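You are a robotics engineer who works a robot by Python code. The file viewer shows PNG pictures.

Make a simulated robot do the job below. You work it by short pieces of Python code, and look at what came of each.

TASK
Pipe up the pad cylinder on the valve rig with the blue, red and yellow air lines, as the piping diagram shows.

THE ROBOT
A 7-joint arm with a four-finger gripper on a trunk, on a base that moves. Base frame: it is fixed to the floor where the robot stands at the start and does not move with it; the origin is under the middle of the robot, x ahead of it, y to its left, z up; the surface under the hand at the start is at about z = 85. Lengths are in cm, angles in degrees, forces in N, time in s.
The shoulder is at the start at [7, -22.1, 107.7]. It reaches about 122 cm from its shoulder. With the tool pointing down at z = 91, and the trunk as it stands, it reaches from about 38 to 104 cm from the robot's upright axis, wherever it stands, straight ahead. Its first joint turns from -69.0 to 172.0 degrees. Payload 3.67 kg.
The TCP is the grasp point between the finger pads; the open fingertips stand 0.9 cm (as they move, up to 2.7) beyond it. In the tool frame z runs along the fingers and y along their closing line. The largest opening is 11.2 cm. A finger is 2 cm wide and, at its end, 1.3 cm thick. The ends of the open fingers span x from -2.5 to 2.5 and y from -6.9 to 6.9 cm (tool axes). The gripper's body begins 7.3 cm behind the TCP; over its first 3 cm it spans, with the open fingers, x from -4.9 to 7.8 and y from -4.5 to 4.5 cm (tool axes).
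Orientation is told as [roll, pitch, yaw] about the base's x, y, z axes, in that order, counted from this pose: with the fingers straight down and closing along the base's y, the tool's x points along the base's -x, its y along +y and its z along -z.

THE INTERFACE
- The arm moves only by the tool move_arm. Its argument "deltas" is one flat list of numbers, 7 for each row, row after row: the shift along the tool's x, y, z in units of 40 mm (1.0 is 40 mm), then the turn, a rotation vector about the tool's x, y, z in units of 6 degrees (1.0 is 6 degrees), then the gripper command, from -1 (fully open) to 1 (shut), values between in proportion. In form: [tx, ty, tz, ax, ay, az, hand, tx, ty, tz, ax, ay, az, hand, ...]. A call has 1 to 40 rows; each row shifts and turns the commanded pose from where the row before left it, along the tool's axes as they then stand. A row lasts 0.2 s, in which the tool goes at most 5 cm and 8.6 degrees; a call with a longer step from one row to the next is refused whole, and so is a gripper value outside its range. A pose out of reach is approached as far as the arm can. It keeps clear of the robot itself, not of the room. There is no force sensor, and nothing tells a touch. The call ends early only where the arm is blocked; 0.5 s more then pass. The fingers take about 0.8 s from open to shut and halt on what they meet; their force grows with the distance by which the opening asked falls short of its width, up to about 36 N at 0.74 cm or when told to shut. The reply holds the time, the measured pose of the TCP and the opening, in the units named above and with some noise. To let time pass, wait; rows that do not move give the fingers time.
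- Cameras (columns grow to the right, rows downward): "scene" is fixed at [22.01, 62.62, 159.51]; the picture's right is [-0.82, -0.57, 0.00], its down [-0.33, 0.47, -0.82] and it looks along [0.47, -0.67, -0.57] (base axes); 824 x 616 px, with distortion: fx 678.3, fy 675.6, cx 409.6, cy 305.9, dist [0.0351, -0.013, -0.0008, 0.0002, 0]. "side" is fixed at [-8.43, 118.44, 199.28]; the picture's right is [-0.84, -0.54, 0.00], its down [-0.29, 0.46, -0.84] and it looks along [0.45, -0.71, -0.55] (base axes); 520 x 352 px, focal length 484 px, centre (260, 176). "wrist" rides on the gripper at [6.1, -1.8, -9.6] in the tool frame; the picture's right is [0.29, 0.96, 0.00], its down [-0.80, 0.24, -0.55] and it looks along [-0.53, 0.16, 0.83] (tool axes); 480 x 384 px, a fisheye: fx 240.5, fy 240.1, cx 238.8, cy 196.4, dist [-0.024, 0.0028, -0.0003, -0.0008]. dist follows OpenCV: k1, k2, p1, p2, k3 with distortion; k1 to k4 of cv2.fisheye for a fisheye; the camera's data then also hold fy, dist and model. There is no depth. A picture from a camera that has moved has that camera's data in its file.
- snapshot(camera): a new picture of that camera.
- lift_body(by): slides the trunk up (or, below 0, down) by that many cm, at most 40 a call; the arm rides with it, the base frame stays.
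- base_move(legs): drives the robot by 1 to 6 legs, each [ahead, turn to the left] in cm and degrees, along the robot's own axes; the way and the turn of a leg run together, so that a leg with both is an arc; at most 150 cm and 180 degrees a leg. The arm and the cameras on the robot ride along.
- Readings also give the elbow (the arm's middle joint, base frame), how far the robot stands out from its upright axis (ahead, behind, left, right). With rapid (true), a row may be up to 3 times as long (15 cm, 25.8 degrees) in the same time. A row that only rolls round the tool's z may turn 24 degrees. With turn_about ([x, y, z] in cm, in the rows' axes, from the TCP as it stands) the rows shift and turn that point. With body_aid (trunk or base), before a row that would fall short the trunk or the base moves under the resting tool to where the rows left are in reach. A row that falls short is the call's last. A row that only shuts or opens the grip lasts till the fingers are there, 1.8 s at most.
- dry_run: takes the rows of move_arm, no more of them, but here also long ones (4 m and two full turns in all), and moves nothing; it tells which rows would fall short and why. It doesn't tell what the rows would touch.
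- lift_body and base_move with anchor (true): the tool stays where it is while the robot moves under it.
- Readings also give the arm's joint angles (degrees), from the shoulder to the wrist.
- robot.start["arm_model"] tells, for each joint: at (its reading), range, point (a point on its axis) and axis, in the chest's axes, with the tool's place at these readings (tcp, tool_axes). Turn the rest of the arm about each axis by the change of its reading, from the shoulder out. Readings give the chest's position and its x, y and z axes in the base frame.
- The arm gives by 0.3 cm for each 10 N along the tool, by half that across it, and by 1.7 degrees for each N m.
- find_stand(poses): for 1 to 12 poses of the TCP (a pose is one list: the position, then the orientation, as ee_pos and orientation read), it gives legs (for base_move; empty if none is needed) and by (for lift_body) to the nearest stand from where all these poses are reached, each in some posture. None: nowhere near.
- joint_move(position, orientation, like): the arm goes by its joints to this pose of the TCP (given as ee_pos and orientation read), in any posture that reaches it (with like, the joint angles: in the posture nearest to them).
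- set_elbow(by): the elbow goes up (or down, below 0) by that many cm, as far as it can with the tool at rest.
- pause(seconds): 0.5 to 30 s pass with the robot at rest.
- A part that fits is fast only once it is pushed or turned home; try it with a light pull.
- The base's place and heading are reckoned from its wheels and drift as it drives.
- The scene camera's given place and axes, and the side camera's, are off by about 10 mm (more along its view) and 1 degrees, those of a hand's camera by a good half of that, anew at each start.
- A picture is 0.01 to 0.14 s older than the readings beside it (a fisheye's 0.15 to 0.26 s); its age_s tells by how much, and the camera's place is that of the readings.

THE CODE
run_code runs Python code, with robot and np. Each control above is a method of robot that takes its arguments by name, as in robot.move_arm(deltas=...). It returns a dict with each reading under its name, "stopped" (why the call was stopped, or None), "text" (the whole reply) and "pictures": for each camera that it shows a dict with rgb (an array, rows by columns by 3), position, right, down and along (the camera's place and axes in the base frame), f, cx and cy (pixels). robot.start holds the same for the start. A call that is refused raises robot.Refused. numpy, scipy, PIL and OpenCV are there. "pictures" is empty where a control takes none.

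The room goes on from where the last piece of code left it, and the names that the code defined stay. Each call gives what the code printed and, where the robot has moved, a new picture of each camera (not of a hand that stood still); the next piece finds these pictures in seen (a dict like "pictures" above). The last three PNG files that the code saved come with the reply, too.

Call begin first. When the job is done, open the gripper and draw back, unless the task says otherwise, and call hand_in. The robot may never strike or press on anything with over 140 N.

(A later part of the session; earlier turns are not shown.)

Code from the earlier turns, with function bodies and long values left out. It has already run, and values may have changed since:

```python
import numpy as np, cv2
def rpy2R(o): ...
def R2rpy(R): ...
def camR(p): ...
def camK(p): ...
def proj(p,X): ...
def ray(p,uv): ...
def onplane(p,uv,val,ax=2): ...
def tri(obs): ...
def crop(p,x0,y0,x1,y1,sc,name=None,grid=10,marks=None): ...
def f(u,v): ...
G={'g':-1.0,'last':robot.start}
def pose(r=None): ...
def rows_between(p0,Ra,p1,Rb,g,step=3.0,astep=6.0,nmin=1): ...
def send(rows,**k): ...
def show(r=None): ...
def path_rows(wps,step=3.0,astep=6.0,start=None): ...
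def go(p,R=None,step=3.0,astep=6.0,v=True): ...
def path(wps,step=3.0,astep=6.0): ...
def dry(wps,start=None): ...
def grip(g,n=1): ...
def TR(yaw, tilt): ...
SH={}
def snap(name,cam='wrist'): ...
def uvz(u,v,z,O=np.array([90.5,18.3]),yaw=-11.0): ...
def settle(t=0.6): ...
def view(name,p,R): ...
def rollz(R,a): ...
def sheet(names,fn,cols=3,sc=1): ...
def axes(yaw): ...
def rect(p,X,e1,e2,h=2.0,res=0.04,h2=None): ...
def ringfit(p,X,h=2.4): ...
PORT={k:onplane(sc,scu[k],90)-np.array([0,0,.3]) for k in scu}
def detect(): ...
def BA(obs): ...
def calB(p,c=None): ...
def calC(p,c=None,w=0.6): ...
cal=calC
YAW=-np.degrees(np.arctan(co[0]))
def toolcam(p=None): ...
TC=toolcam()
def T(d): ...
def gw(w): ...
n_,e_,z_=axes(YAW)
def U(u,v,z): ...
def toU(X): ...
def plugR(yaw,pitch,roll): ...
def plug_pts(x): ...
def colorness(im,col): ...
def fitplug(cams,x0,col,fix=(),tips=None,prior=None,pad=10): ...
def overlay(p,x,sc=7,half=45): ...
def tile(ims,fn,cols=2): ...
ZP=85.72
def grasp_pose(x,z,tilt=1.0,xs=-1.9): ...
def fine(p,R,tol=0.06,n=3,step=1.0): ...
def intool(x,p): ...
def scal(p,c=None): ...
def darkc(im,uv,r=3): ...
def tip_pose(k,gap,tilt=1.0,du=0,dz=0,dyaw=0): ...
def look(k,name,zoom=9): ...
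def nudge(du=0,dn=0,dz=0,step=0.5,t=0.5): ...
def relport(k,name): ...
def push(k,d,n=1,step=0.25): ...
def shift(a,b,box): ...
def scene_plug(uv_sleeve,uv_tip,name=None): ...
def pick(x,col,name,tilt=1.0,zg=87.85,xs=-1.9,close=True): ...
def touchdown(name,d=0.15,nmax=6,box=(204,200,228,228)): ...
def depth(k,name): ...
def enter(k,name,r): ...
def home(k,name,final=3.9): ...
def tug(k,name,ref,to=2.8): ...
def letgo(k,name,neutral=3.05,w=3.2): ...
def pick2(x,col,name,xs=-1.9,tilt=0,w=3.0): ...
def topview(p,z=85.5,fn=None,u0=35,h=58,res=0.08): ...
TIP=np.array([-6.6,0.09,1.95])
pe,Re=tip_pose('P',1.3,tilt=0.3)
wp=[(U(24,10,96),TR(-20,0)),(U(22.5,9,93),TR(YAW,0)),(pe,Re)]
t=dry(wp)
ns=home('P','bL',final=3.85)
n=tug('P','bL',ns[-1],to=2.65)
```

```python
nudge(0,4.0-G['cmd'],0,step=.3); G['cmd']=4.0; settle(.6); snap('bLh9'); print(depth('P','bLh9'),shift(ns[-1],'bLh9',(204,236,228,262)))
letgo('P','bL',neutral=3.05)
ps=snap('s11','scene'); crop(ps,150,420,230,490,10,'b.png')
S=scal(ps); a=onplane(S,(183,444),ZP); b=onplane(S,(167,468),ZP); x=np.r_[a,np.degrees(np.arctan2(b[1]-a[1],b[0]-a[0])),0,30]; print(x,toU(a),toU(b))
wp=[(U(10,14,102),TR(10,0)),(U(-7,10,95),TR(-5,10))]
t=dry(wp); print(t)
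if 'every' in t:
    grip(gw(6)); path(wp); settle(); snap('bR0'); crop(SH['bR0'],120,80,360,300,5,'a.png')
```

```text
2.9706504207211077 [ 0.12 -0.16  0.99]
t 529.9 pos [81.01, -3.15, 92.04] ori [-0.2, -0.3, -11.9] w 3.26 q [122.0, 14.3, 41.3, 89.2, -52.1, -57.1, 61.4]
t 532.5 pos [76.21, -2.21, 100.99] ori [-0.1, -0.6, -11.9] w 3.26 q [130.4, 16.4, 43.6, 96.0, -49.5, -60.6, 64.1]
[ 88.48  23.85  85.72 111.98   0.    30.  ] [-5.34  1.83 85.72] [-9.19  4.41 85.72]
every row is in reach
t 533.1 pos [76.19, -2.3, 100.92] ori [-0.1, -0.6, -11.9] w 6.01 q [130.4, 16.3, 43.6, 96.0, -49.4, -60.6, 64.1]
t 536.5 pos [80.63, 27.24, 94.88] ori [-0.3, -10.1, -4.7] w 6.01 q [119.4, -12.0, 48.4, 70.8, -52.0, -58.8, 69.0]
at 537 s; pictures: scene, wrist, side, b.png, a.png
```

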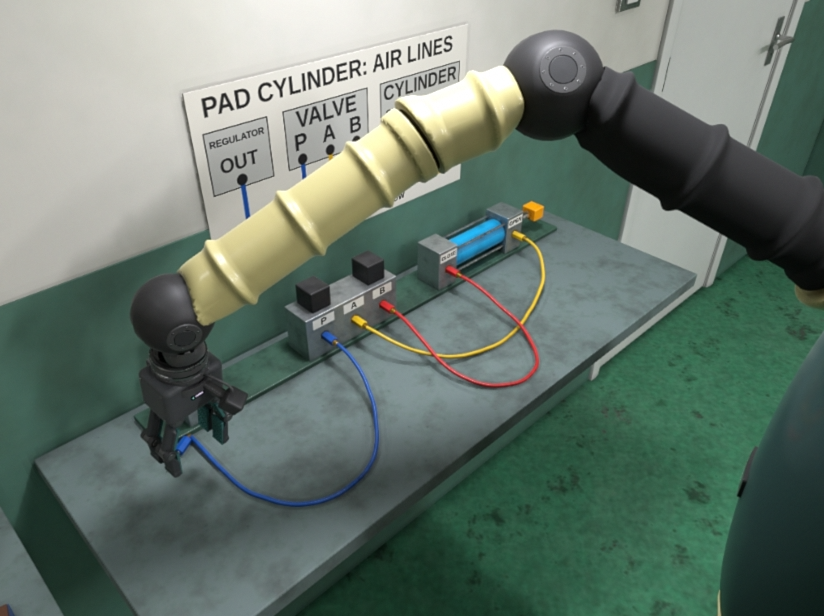

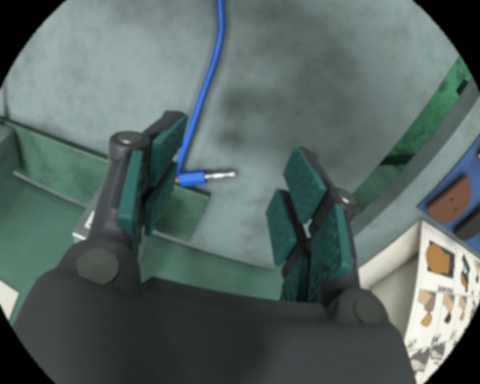

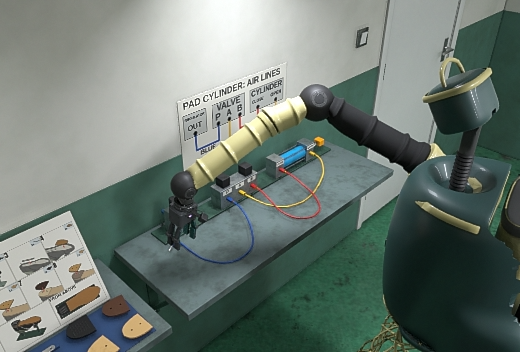

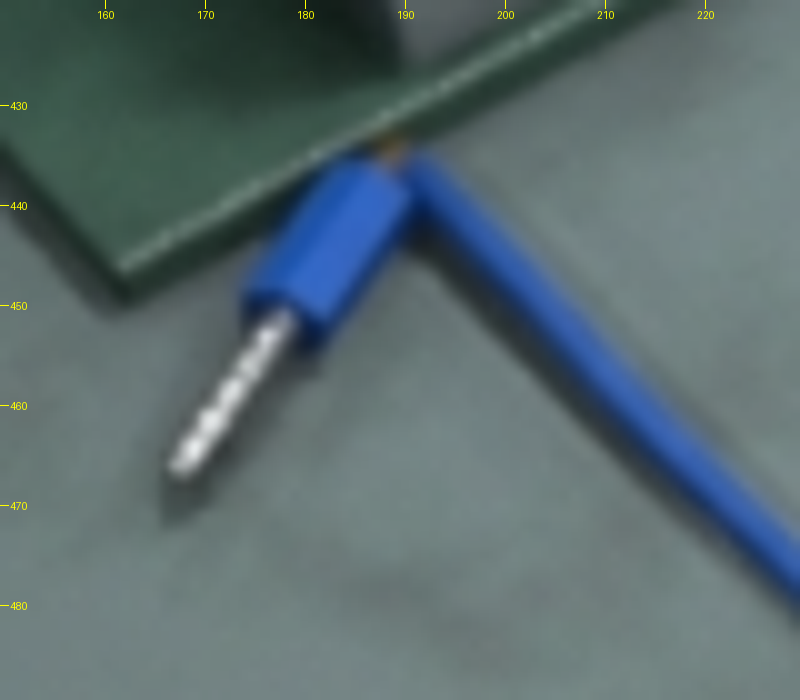

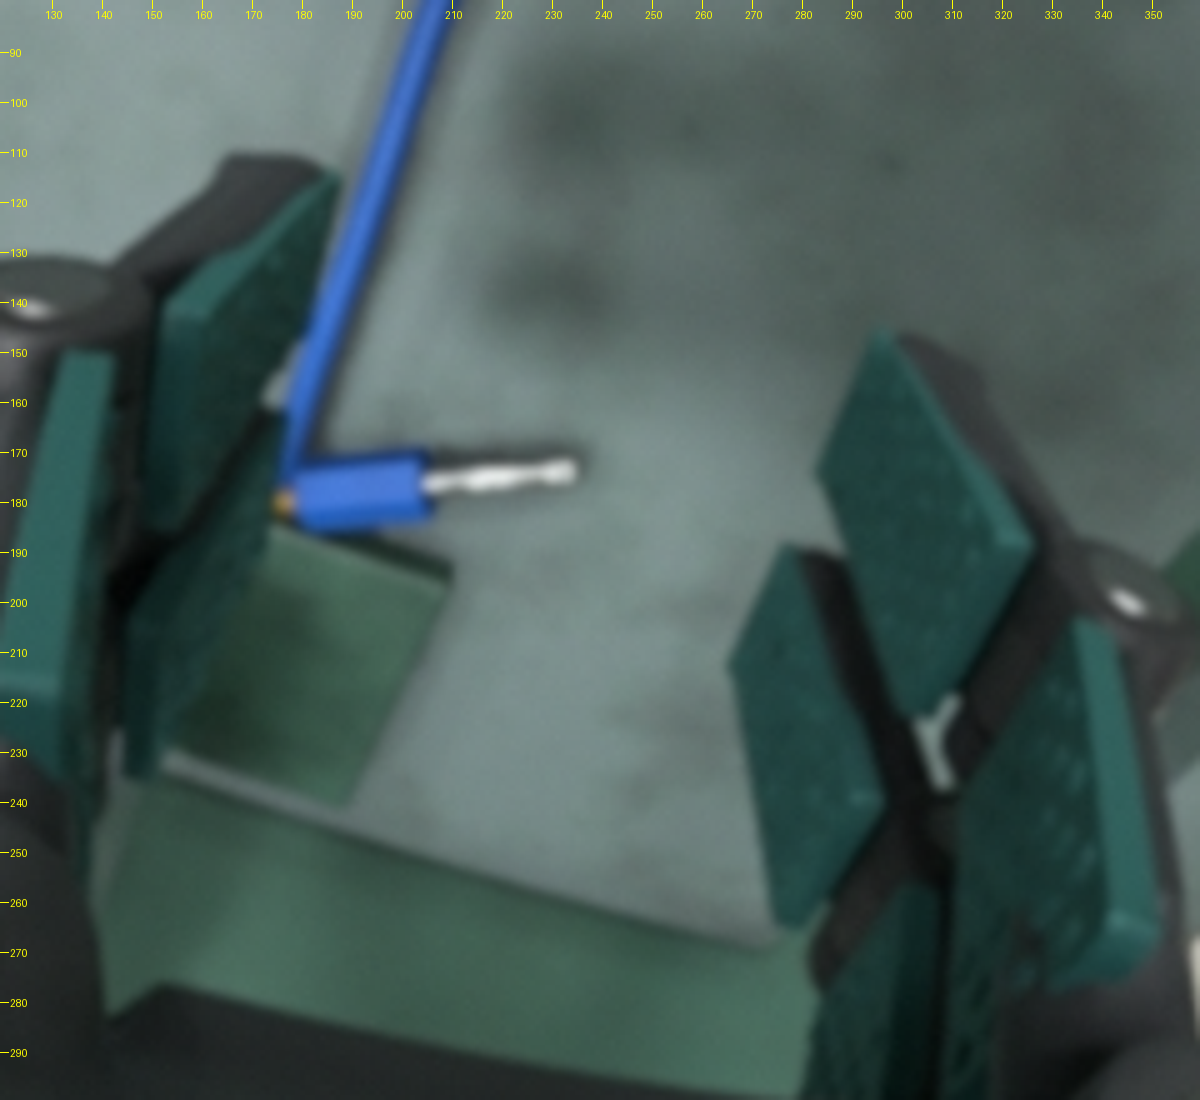

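```python
q=cal(SH['bR0']); a=onplane(q,(191.5,178),ZP); b=onplane(q,(234,173.5),ZP)
x=np.r_[a,np.degrees(np.arctan2(b[1]-a[1],b[0]-a[0])),0,30]; print(x,toU(a),toU(b),np.linalg.norm(a-b))
d=plugR(x[3],0,0)[:,0]
pt=a+d*(1.3+1.75+1.5); Rrev=TR(x[3]-180,0)
print(toU(pt))
wp=[(np.r_[pt[:2],96],Rrev),(np.r_[pt[:2],91],Rrev)]
t=dry(wp+[(np.r_[pt[:2],87.8],Rrev),(U(-16,16,88),TR(-100,0))]); print(t)
if 'every' in t:
    grip(gw(2.2)); path(wp,step=1.5,astep=4); settle(); snap('bR1'); q=cal(SH['bR1']); crop(SH['bR1'],150,100,310,260,6,'a.png',marks=proj(q,[a,a+d*1.3,b]))
```

```text
[ 88.32  23.95  85.72 111.67   0.    30.  ] [-5.4   2.01 85.72] [-8.97  4.38 85.72] 4.285837962500804
[-9.19  4.52 85.72]
every row is in reach
t 537.9 pos [80.72, 27.14, 94.72] ori [-0.3, -10.1, -4.7] w 2.22 q [119.3, -12.0, 48.4, 70.7, -52.0, -58.8, 68.9]
t 542.6 pos [86.66, 28.49, 91.04] ori [0.1, 0.2, -68.4] w 2.22 q [110.5, -18.6, 40.6, 48.4, -34.2, -68.2, 114.6]
at 543 s; pictures: scene, wrist, side, a.png
```

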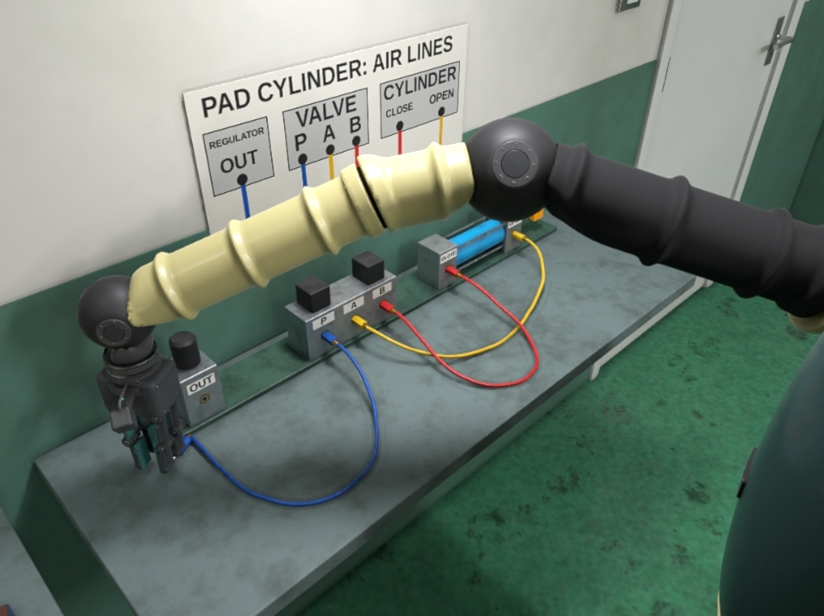

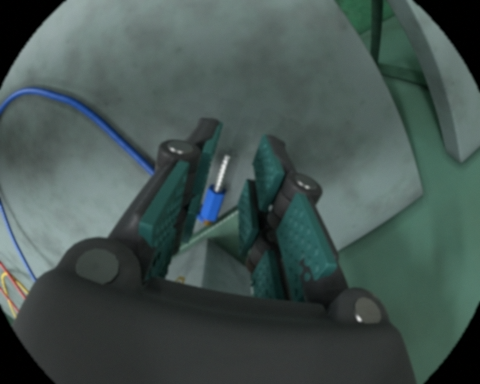

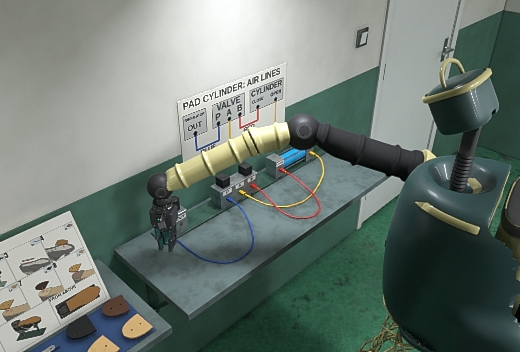

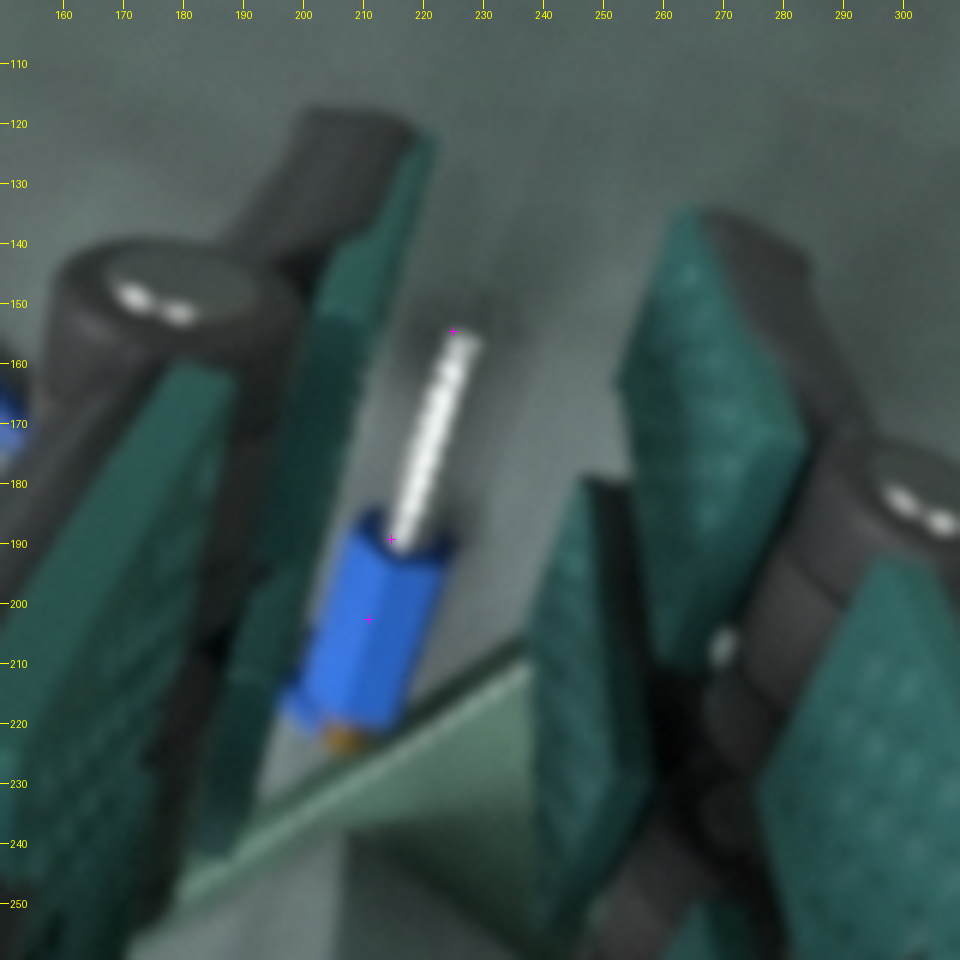

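```python
grip(gw(1.7)); fine(np.r_[pt[:2],87.85],Rrev,tol=.1,n=2,step=.6)
grip(gw(0.8)); grip(gw(0.2)); settle(.5); snap('bR2'); show()
nudge(0,0,0.8,step=.4)
wp=[(U(-12,8,88.8),TR(-72,0)),(U(-15.5,14,88.8),TR(-95,0))]
t=dry(wp); print(t)
if 'every' in t and G['last']['grip_width']>0.3:
    path(wp,step=.6,astep=2); settle(); snap('bR3'); topview(scal(snap('tmp','scene')),fn='b.png')
```

```text
t 543.8 pos [86.72, 28.54, 90.99] ori [0.1, 0.3, -68.4] w 1.72 q [110.4, -18.6, 40.6, 48.3, -34.2, -68.2, 114.6]
fine 1 [0.03 0.06 0.2 ] [ 0.04  0.45 -0.07]
t 547.6 pos [86.68, 28.28, 87.79] ori [-0.4, 0.2, -68.4] w 0.87 q [108.3, -19.1, 39.2, 47.6, -34.0, -67.2, 114.2]
t 548.2 pos [86.7, 28.29, 87.76] ori [-0.4, 0.2, -68.4] w 0.64 q [108.2, -19.2, 39.2, 47.5, -34.0, -67.2, 114.2]
t 548.7 pos [86.69, 28.29, 87.76] ori [-0.4, 0.2, -68.4] w 0.64 q [108.3, -19.2, 39.2, 47.5, -34.0, -67.2, 114.2]
every row is in reach
t 554.5 pos [78.59, 36.13, 89.04] ori [0.1, -0.1, -95.0] w 0.64 q [112.1, -23.2, 43.8, 54.0, -36.3, -65.1, 150.3]
at 555 s; pictures: scene, wrist, side, b.png
```

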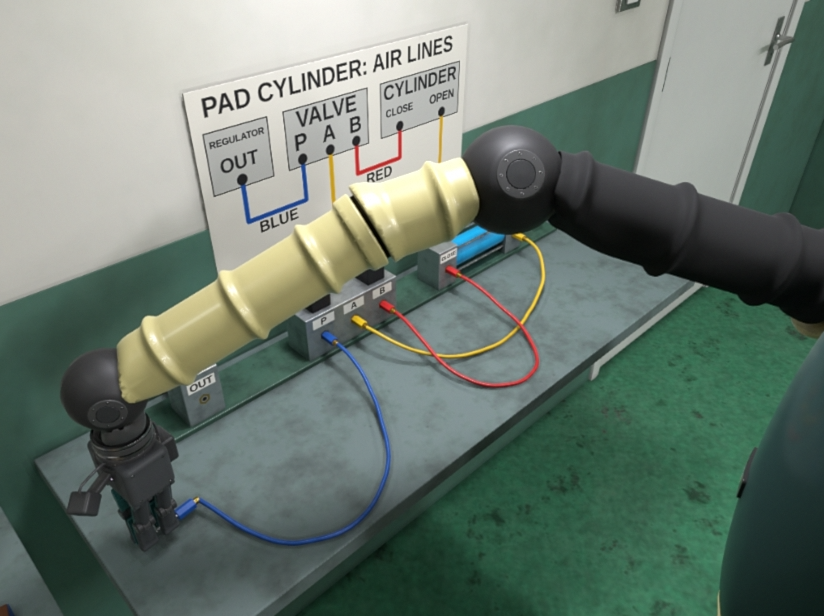

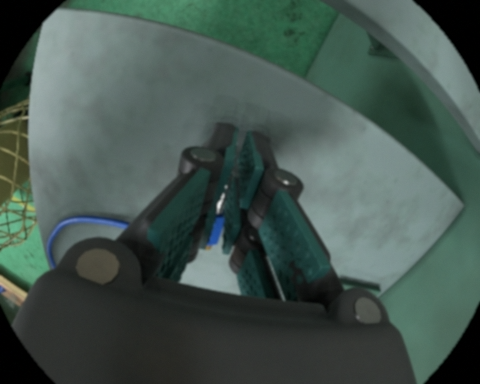

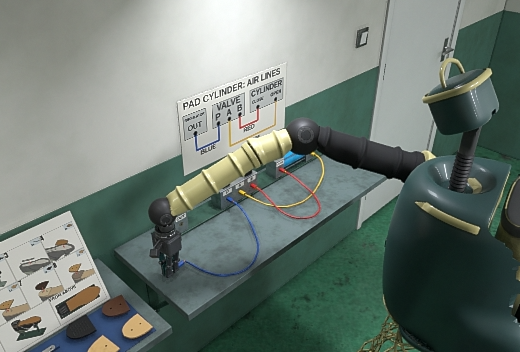

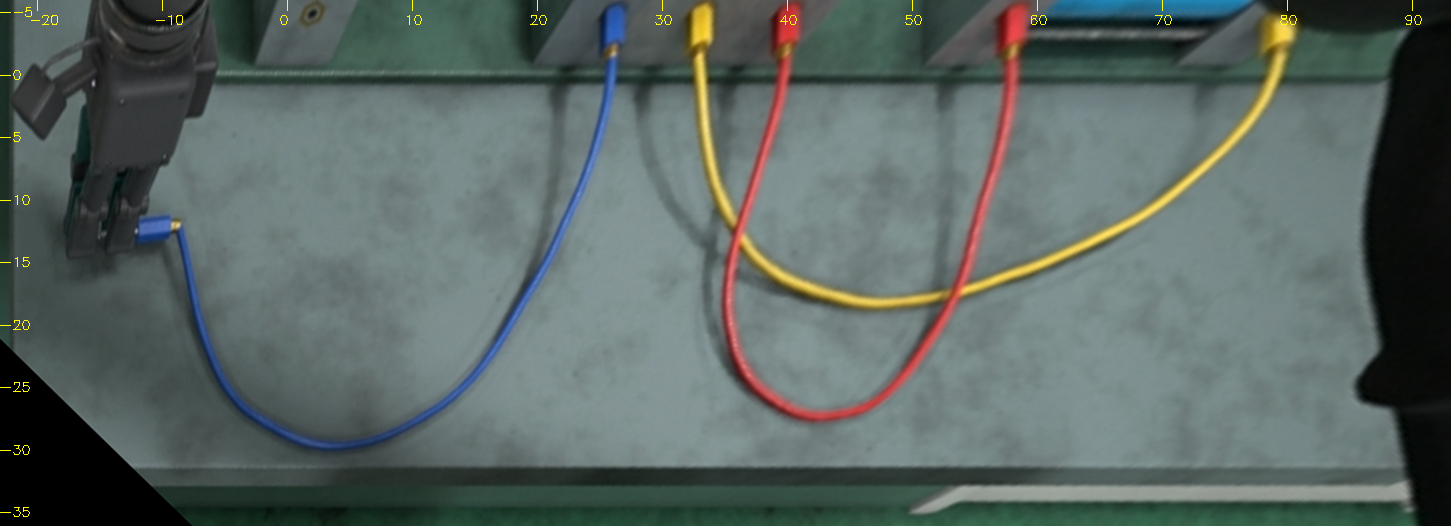

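```python
wp=[(U(-15,11.5,88.6),TR(-100,0)),(U(-15,11.5,87.8),TR(-100,0))]
t=dry(wp); print(t)
if 'every' in t:
    path(wp,step=.5,astep=2); settle(); grip(gw(2.0)); settle(1.0)
    p,R=pose(); wp=[(p+[0,0,5],R),(U(-8,14,101),TR(-60,0)),(U(2,16,103),TR(30,0))]; t=dry(wp); print(t)
    path(wp,step=1.5,astep=5); settle(); ps=snap('tmp','scene'); topview(scal(ps),fn='b.png')
```

```text
every row is in reach
t 557.0 pos [81.03, 35.32, 87.85] ori [-0.2, 0.0, -99.8] w 0.64 q [108.9, -23.3, 42.7, 49.1, -36.4, -66.8, 152.4]
t 558.8 pos [81.13, 35.32, 87.74] ori [-0.2, -0.1, -100.4] w 2.0 q [109.0, -23.4, 42.5, 49.3, -36.3, -66.6, 153.1]
every row is in reach
t 566.4 pos [72.91, 19.59, 103.07] ori [0.1, -0.3, 30.5] w 2.0 q [118.1, 4.7, 66.0, 85.0, -59.1, -73.4, 39.2]
at 567 s; pictures: scene, wrist, side, b.png
```

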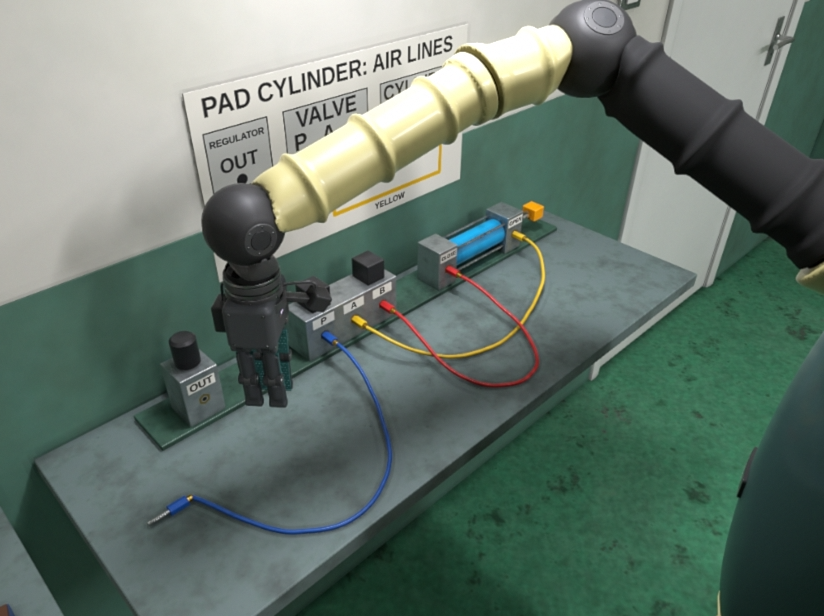

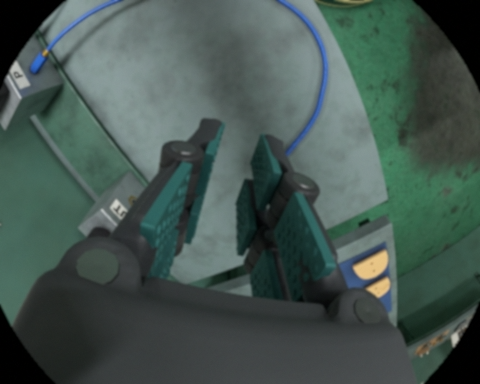

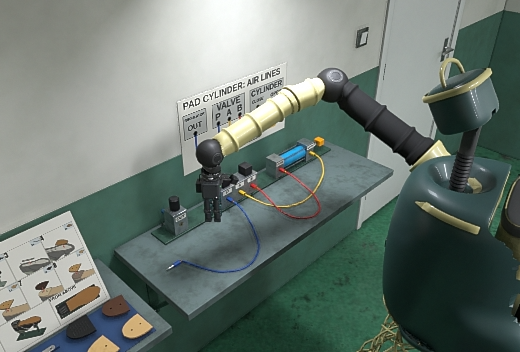

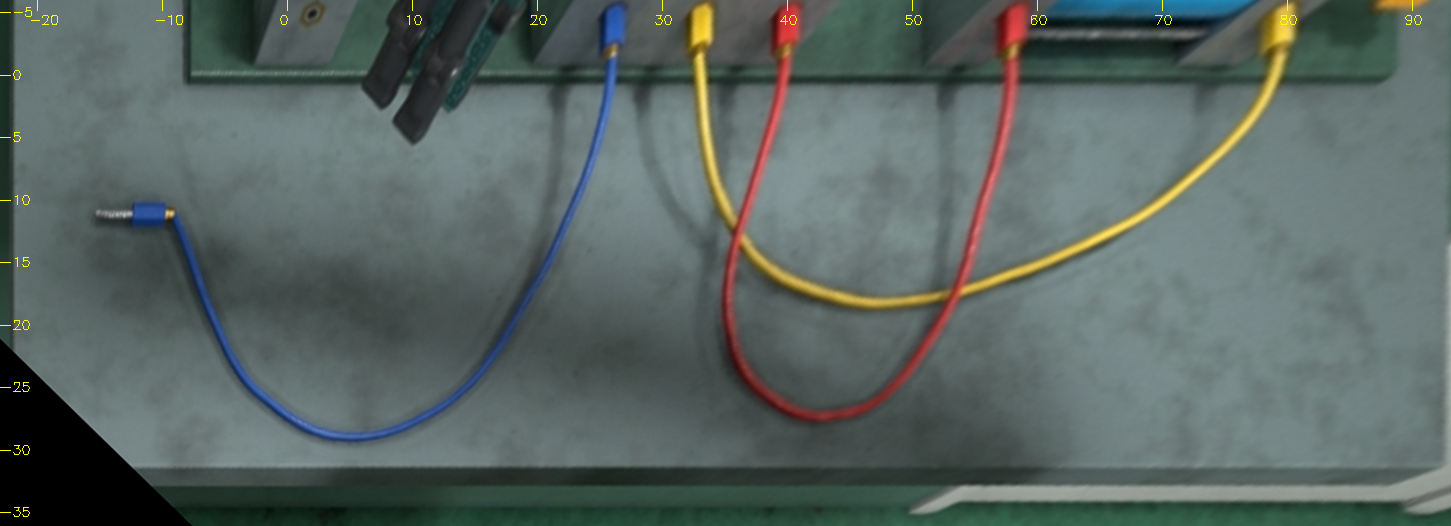

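```python
x=np.r_[U(-11.0,11.2,ZP),79,0,30]
grip(gw(3.2)); p,R=grasp_pose(x,92,0,xs=1.9)
wp=[(np.r_[p[:2],98],R),(p,R)]; t=dry(wp); print(t)
if 'every' in t:
    path(wp,step=1.5,astep=4); settle(); snap('bR4')
    x,dl=fitplug([cal(SH['bR4'])],x,'b',fix=(2,4,5)); print(x,dl,toU(x[:3]))
    tile([overlay(cal(SH['bR4']),x)],'a.png',1)
```

```text
t 567.5 pos [72.96, 19.57, 103.03] ori [0.0, -0.2, 30.5] w 3.2 q [118.1, 4.7, 66.0, 84.9, -59.0, -73.4, 39.2]
every row is in reach
t 571.4 pos [80.98, 33.18, 91.96] ori [0.0, 0.0, 78.5] w 3.2 q [101.7, -13.1, 68.6, 53.9, -66.2, -78.1, -16.3]
[80.24 31.39 85.72 77.42  0.   30.  ] [0.21] [-11.02  11.45  85.72]
at 572 s; pictures: scene, wrist, side, a.png
```

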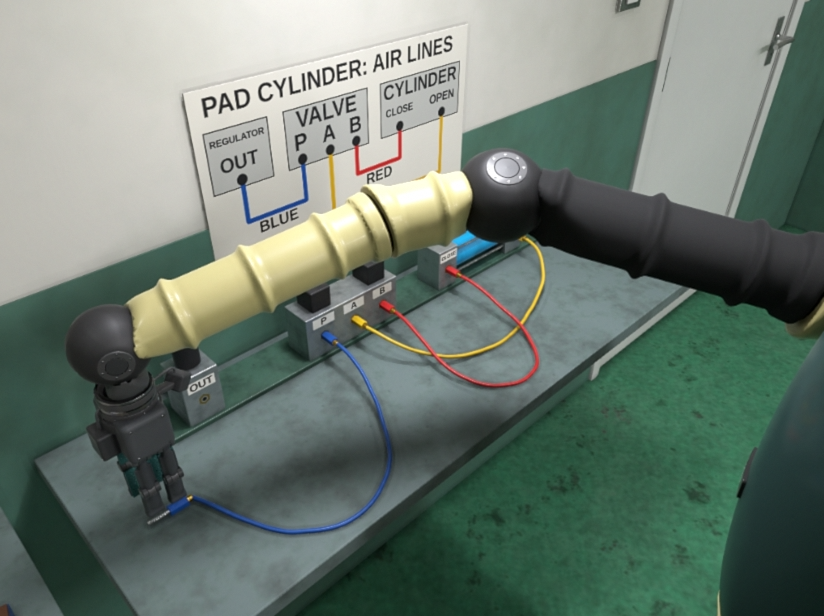

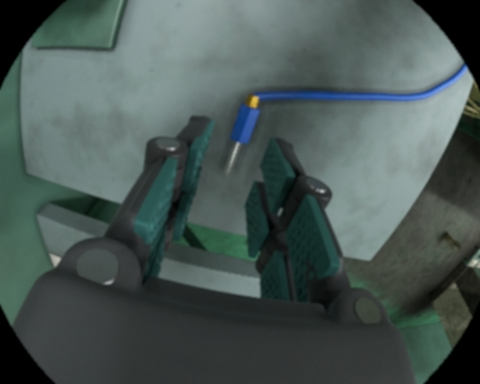

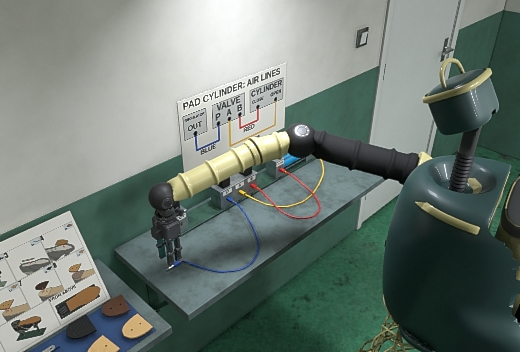

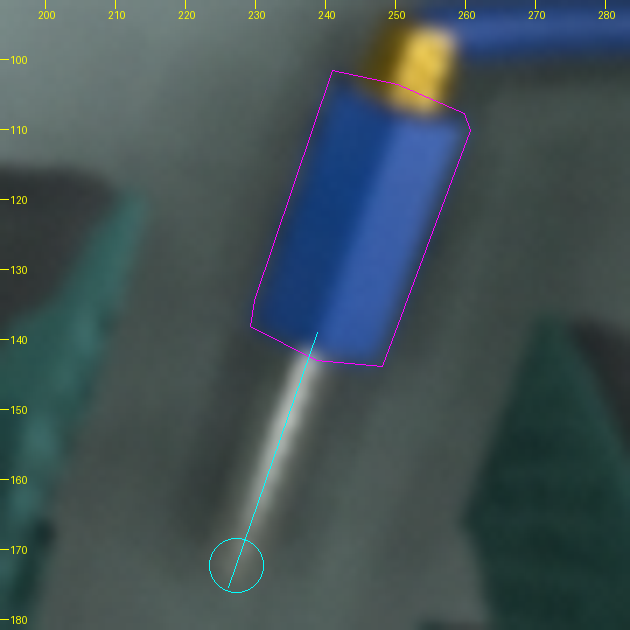

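```python
q=cal(SH['bR4']); h1=onplane(q,(262,96),85.6); h2=onplane(q,(330,96),85.4); hy=np.degrees(np.arctan2(*(h1-h2)[[1,0]])); print(hy,toU(h1),toU(h2))
p,R=grasp_pose(x,87.75,0,xs=1.8); piv=x[:3]-plugR(x[3],0,0)[:,0]*2.1
arc=[]
for a in np.linspace(x[3],hy,8)[1:]:
    dd=plugR(a,0,0)[:,0]; arc.append((np.r_[(piv+dd*3.9)[:2],88.2],TR(a,0)))
t=dry([(p,R)]+arc); print(t)
if 'every' in t:
    grip(gw(2.5)); fine(p,R,tol=.1,n=2,step=.7); grip(gw(1.7)); grip(gw(1.1)); nudge(0,0,.4)
    path(arc,step=.6,astep=2.5); p,R=pose(); go(np.r_[p[:2],87.8],R,step=.4); settle(.5); snap('bR5'); grip(gw(2.6)); settle(1.0)
    p,R=pose(); go(p+[0,0,3],R,step=1); x=np.r_[piv+dd*2.1,hy,0,30]
    p,R=grasp_pose(x,91,0,xs=-2.2); go(p,R,step=1); settle(); snap('bR6')
    x,dl=fitplug([cal(SH['bR6'])],x,'b',fix=(2,4,5)); print(x,dl,toU(x[:3]))
    tile([overlay(cal(SH['bR6']),x)],'a.png',1)
```

```text
9.289262206530484 [-8.84 11.98 85.6 ] [-7.06 16.59 85.4 ]
every row is in reach
t 572.5 pos [81.09, 33.32, 91.76] ori [0.0, 0.0, 79.0] w 2.48 q [101.7, -13.1, 68.6, 53.8, -66.2, -78.0, -16.7]
fine 1 [ 0.11 -0.01  0.12] [ 0.    0.   -0.02]
t 576.1 pos [80.82, 33.21, 87.76] ori [0.0, 0.0, 77.4] w 1.7 q [99.0, -13.2, 67.3, 54.5, -67.9, -75.7, -14.4]
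t 577.0 pos [80.65, 33.06, 87.83] ori [0.0, 0.0, 77.4] w 1.52 q [99.1, -13.0, 67.3, 54.7, -67.9, -75.6, -14.3]
t 583.5 pos [83.8, 29.87, 88.4] ori [0.0, -0.2, 9.4] w 1.48 q [102.0, -12.2, 61.4, 53.3, -61.0, -73.4, 48.8]
t 584.1 pos [83.62, 29.83, 87.74] ori [0.0, -0.1, 9.5] w 1.48 q [101.7, -12.3, 61.1, 53.2, -61.0, -73.0, 48.7]
t 585.2 pos [83.65, 29.82, 87.7] ori [0.0, 0.0, 9.0] w 2.6 q [101.7, -12.4, 61.0, 53.1, -60.9, -73.0, 49.1]
t 587.3 pos [83.82, 29.8, 90.77] ori [0.0, -0.1, 9.0] w 2.6 q [103.7, -12.2, 61.4, 53.3, -59.4, -74.3, 48.7]
t 588.6 pos [79.53, 29.3, 90.81] ori [0.0, -0.1, 9.5] w 2.6 q [106.8, -9.3, 61.5, 63.5, -59.8, -71.3, 54.1]
[81.71 30.63 85.72 12.31  0.   30.  ] [-0.04] [-10.58   9.85  85.72]
at 589 s; pictures: scene, wrist, side, a.png
```

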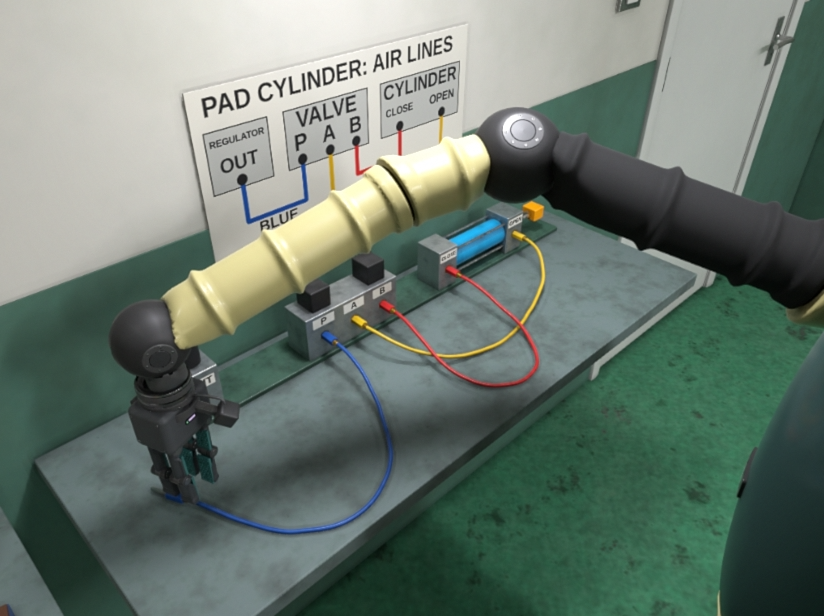

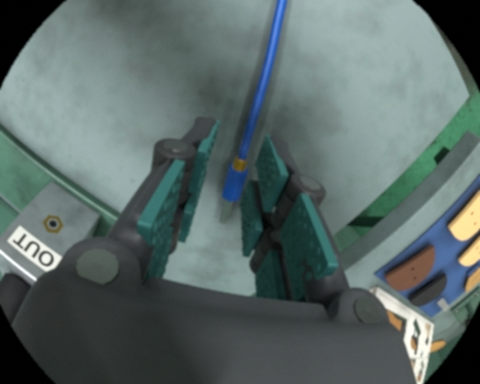

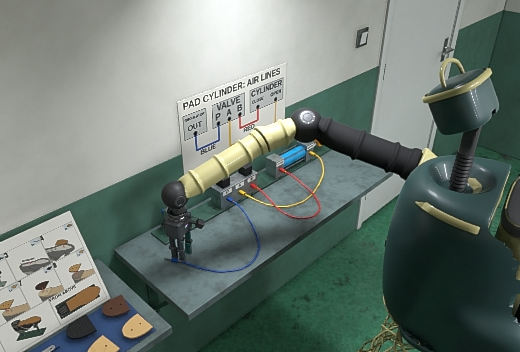

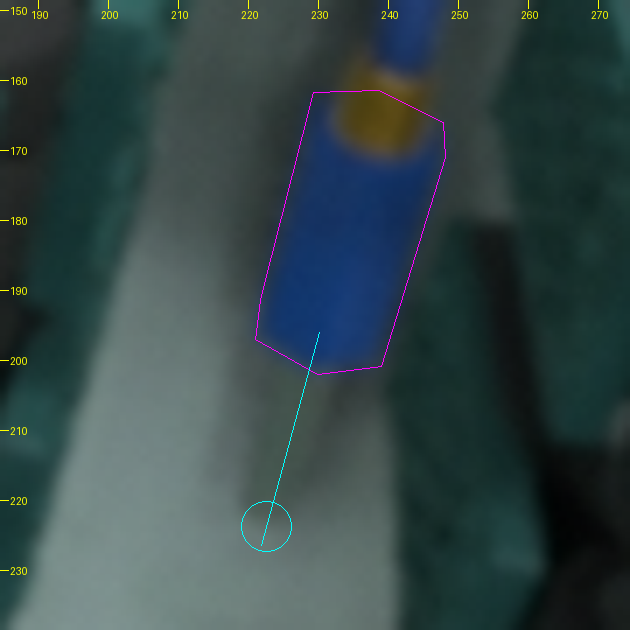

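```python
g=scal(SH['g2s']); tp,tR=SH['g2s']['tp'],SH['g2s']['tR']
def toolplane(uv,y):
    o=tR.T@(g['position']-tp); d=tR.T@ray(g,uv); return o+d*(y-o[1])/d[1]
for y in (0,1.2,2): print(y,toolplane((342.5,286.5),y),toolplane((341.5,264),y))
print(toolplane((343,254.5),-1.2))
ims=[]
for n in ['v10','v2','bLh9']:
    im,aa=rect(cal(SH[n]),PORT['OUT']+8*z_+2*n_,n_,-z_,4,0.02,4); im=im.copy()
    for zz in range(4,13): cv2.line(im,(0,int((12-zz)/.02)),(400,int((12-zz)/.02)),(255,255,0)) if zz==10 else cv2.line(im,(0,int((12-zz)/.02)),(12,int((12-zz)/.02)),(255,255,0)); cv2.putText(im,str(zz),(14,int((12-zz)/.02)+3),0,.35,(255,255,0))
    for xx in range(-1,6): cv2.line(im,(int((2+xx)/.02),0),(int((2+xx)/.02),12),(255,255,0)); cv2.putText(im,str(xx),(int((2+xx)/.02)-3,24),0,.35,(255,255,0))
    ims.append(im)
settle(2); snap('bR7'); print(shift('bR6','bR7',(220,160,250,205)))
xb=pick2(x,'b','bR',xs=-2.2,w=2.6)
tile(ims,'c.png',3)
```

```text
0 [-4.92  0.   -7.41] [ -4.85  -0.   -11.1 ]
1.2 [-4.79  1.2  -8.22] [ -4.73   1.2  -11.85]
2 [-4.71  2.   -8.76] [ -4.65   2.   -12.36]
[ -4.68  -1.2  -11.87]
[-0.03  0.14  0.99]
[81.66 30.64 85.72 12.38  0.   30.  ] [0.14]
fine 2 [0.   0.01 0.06] [-0.04  0.2  -0.18]
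[81.79 30.63 85.72 11.57  0.   30.  ] [0.05] (array([-2.39, -0.01,  2.21]), array([-1.  , -0.01, -0.  ]))
t 596.9 pos [79.54, 30.17, 87.93] ori [0.1, 0.2, 12.2] w 2.29 q [104.4, -10.5, 61.0, 62.1, -60.9, -70.5, 51.5]
1 z 87.75 87.73 [0.38 2.23 0.96] [0.09 1.88 1.  ] [0.0, 0.1, 12.2]
2 z 87.74 87.72 [-0.07  0.01  0.99] [ 0.11 -0.1   1.  ] [0.0, 0.0, 12.2]
pre [81.66 30.59 85.72 11.44  0.   30.  ] (array([-2.43,  0.03,  2.  ]), array([-1.  , -0.01, -0.  ]))
t 601.0 pos [79.36, 30.0, 87.72] ori [0.0, 0.1, 12.2] w 1.7 q [104.4, -10.5, 60.8, 62.3, -60.9, -70.3, 51.6]
t 601.6 pos [79.37, 30.0, 87.71] ori [0.0, 0.1, 12.2] w 1.46 q [104.4, -10.5, 60.8, 62.3, -60.9, -70.3, 51.6]
t 605.5 pos [79.47, 30.07, 91.18] ori [0.0, 0.1, 12.2] w 1.46 q [105.9, -9.9, 62.5, 62.5, -60.7, -72.3, 51.6]
at 605 s; pictures: scene, wrist, side, a.png, b.png, c.png
```

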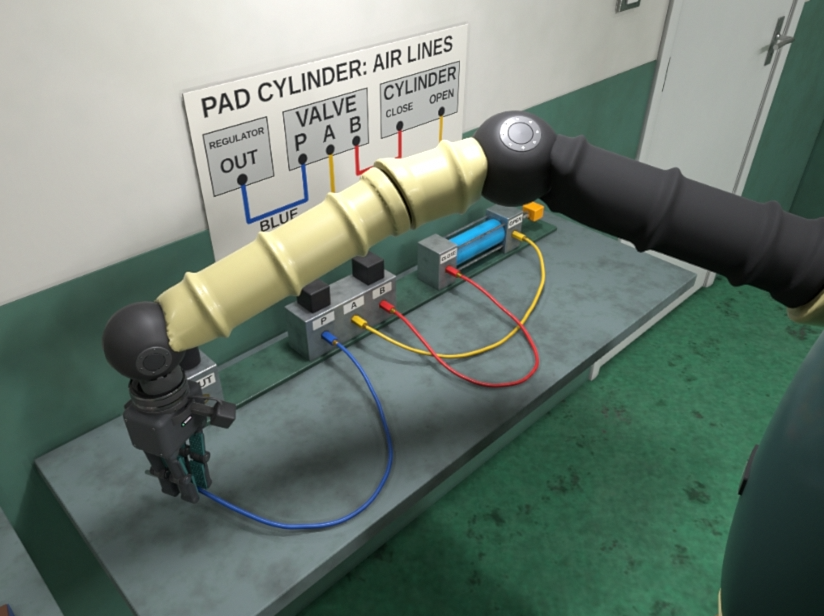

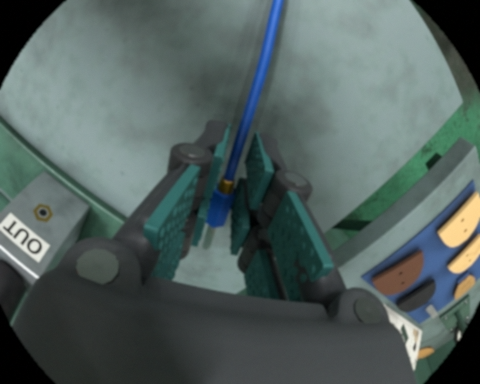

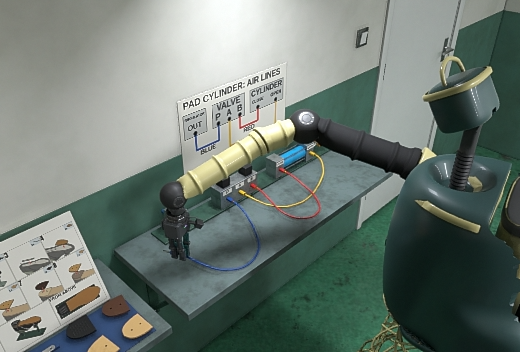

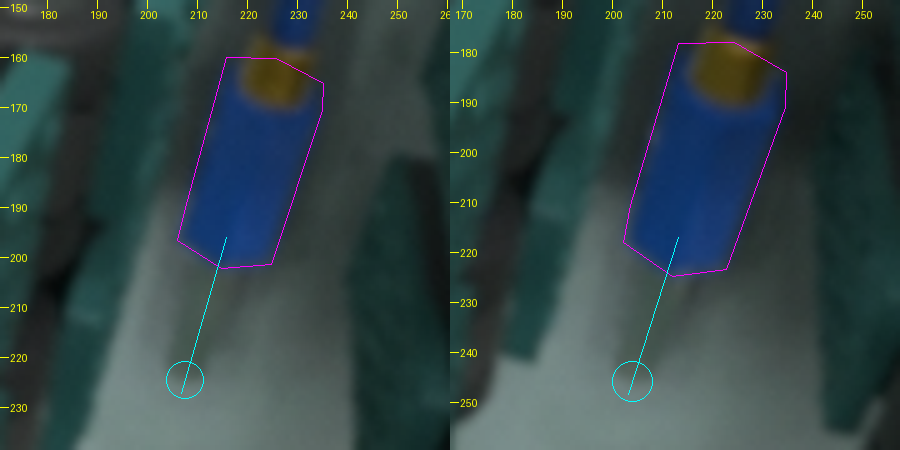

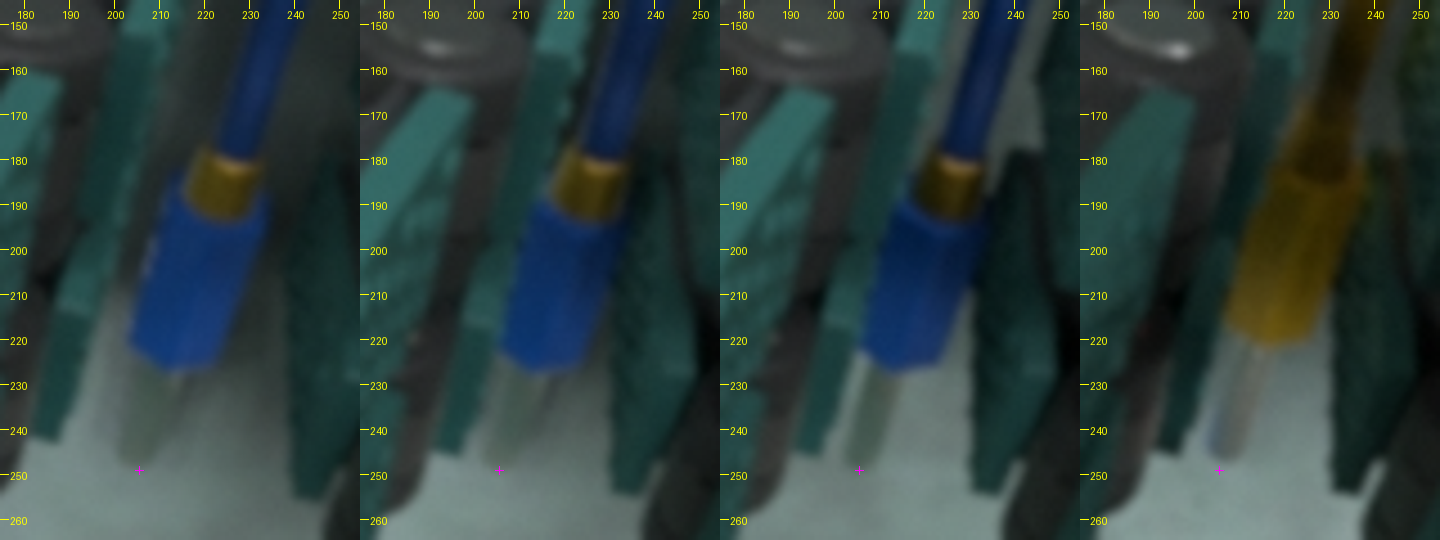

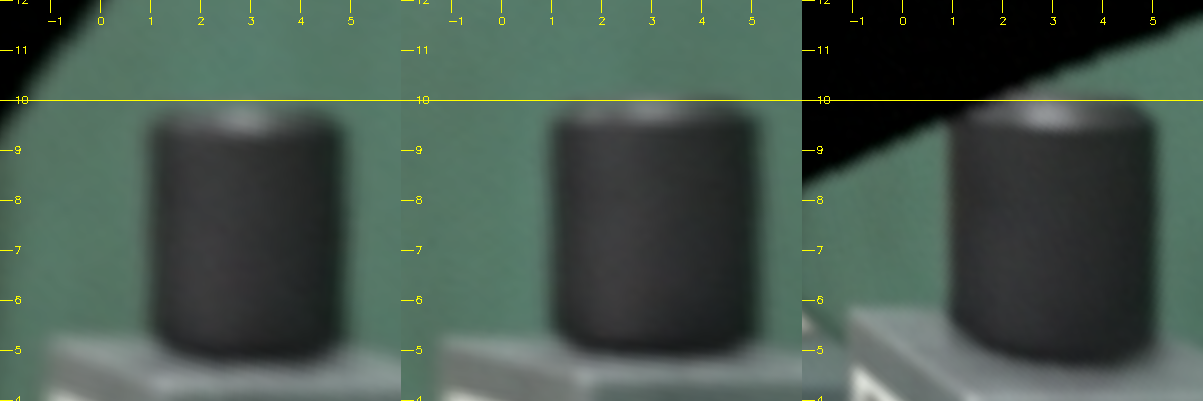

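```python
wp=[(U(-9,13,93),TR(50,0))]; t=dry(wp); print(t)
if 'every' in t:
    path(wp,step=.6,astep=2.5); settle(1); ps=snap('bR8s','scene'); w=snap('bR8')
def sideview(name,wname):
    q=cal(SH[wname]); tp,tR=q['tp'],q['tR']
    im,_=rect(scal(SH[name]),tp+tR@np.array([-3,0.07,1.5]),tR[:,0],tR[:,2],6,0.01,2.5); im=im.copy()
    for xx in range(-8,3): cv2.line(im,(int((xx+9)/.01),0),(int((xx+9)/.01),14),(255,255,0)); cv2.putText(im,str(xx),(int((xx+9)/.01)-8,28),0,.45,(255,255,0))
    for zz in (0,1,2,3): cv2.line(im,(0,int((zz+1)/.01)),(40,int((zz+1)/.01)),(255,255,0)); cv2.putText(im,str(zz),(44,int((zz+1)/.01)+4),0,.45,(255,255,0))
    for xx in np.arange(-8,2,.5): cv2.circle(im,(int((xx+9)/.01),int(2.95/.01)),1,(255,0,255),-1)
    return im
tile([sideview('bR8s','bR8')],'a.png',1)
crop(SH['bR8'],175,165,255,275,8,'b.png',marks=proj(TC,[[-6.85,.07,1.95],[-6.85,.07,2.25]]))
```

```text
every row is in reach
t 609.1 pos [78.11, 29.88, 93.04] ori [0.2, 0.1, 50.0] w 1.46 q [105.5, -7.7, 67.0, 65.4, -64.6, -74.8, 16.5]
at 610 s; pictures: scene, wrist, side, a.png, b.png
```

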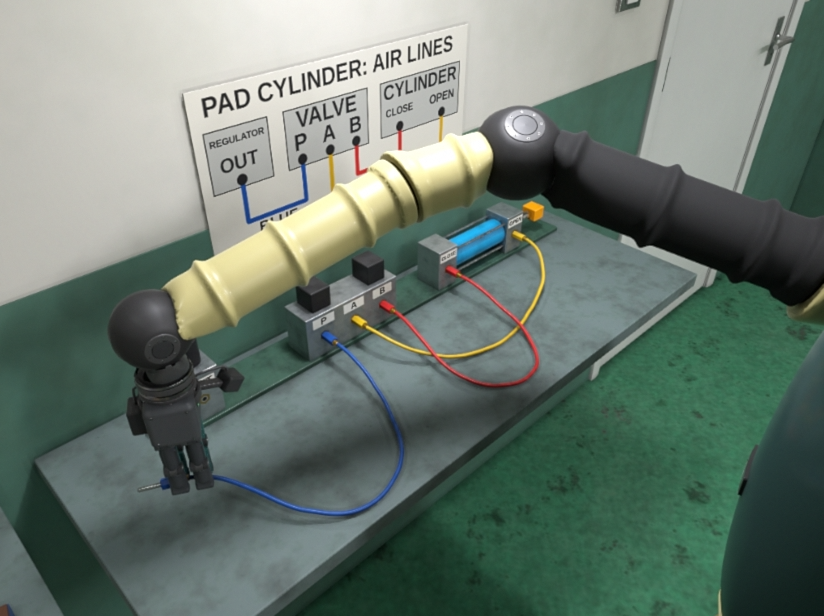

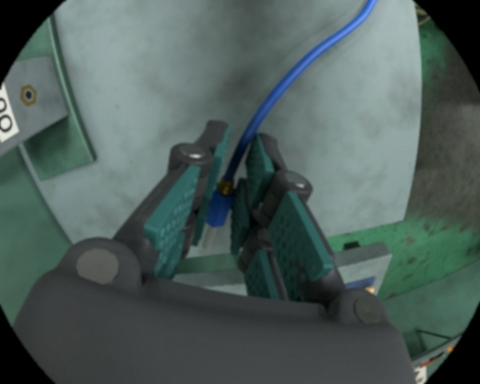

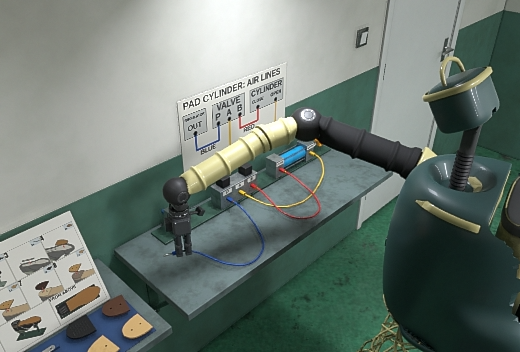

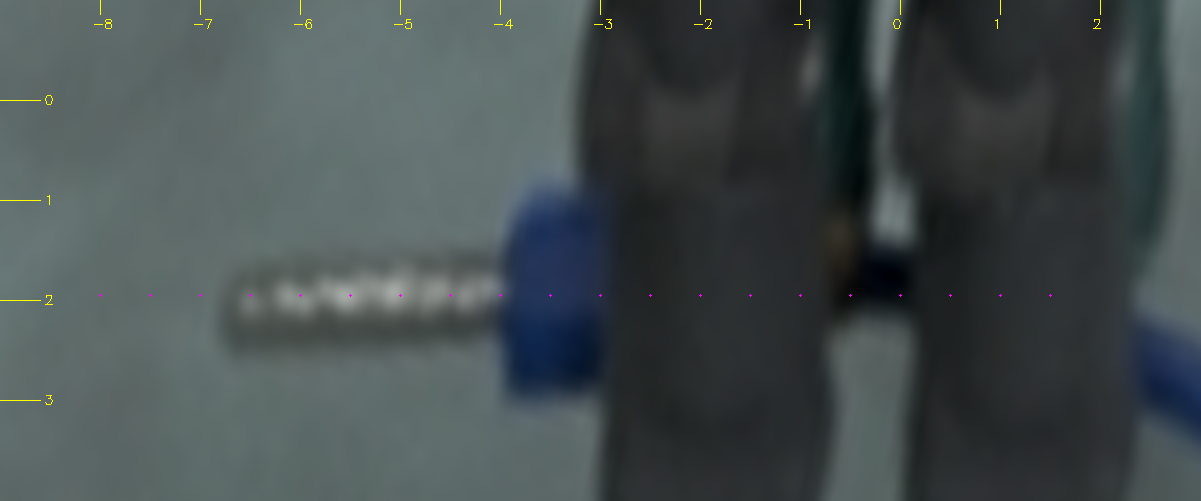

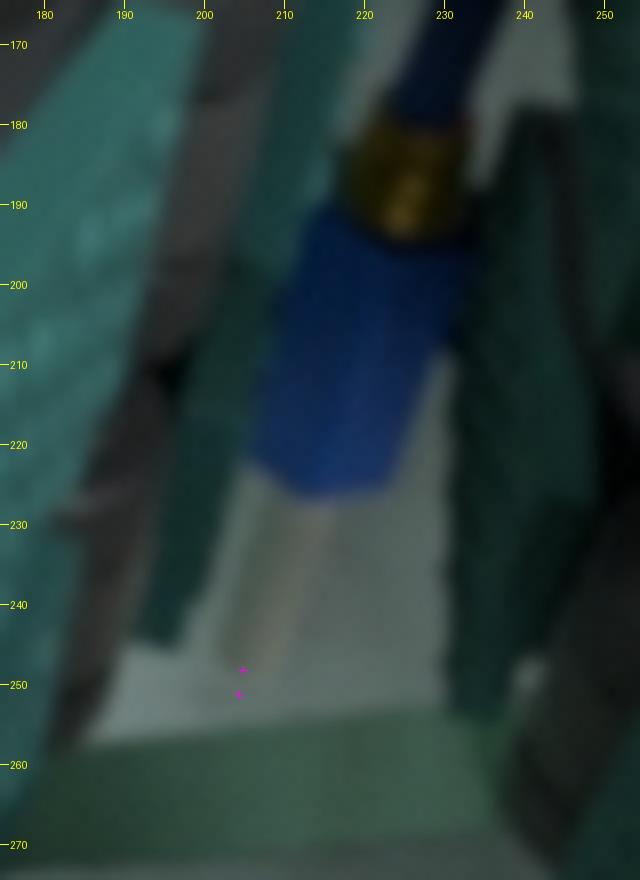

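```python
TIP=np.array([-6.8,0.1,2.19]); print(proj(TC,TIP))
pe,Re=tip_pose('OUT',1.3,tilt=3.3)
wp=[(U(-4,11,92.5),TR(10,2)),(U(0,10,92),TR(YAW,3.3)),(pe,Re)]
t=dry(wp); print(t)
if 'every' in t:
    path(wp,step=0.7,astep=2.5); fine(pe,Re,tol=.15,n=1); look('OUT','bRi5'); r=relport('OUT','bRi5')
    tile([np.array(crop(SH[n],175,165,255,285,5,marks=proj(TC,TIP))) for n in ['bR8','bRi5']],'b.png',2)
```

```text
[[205.35 248.59]]
every row is in reach
t 616.2 pos [81.28, 19.79, 91.85] ori [0.4, -3.0, -11.4] w 1.46 q [111.4, -0.8, 57.4, 74.1, -61.1, -66.1, 74.7]
fine 0 [ 0.04 -0.02 -0.03] [-0.28 -0.35 -0.45]
tip-port (u,gap,z) [0.1  1.2  0.03] w 1.46 ori [-0.2, -3.7, -12.3]
visual tip-port [ 0.07  1.2  -0.06] score 0.94 port px [203.27 258.64]
at 618 s; pictures: scene, wrist, side, a.png, b.png
```

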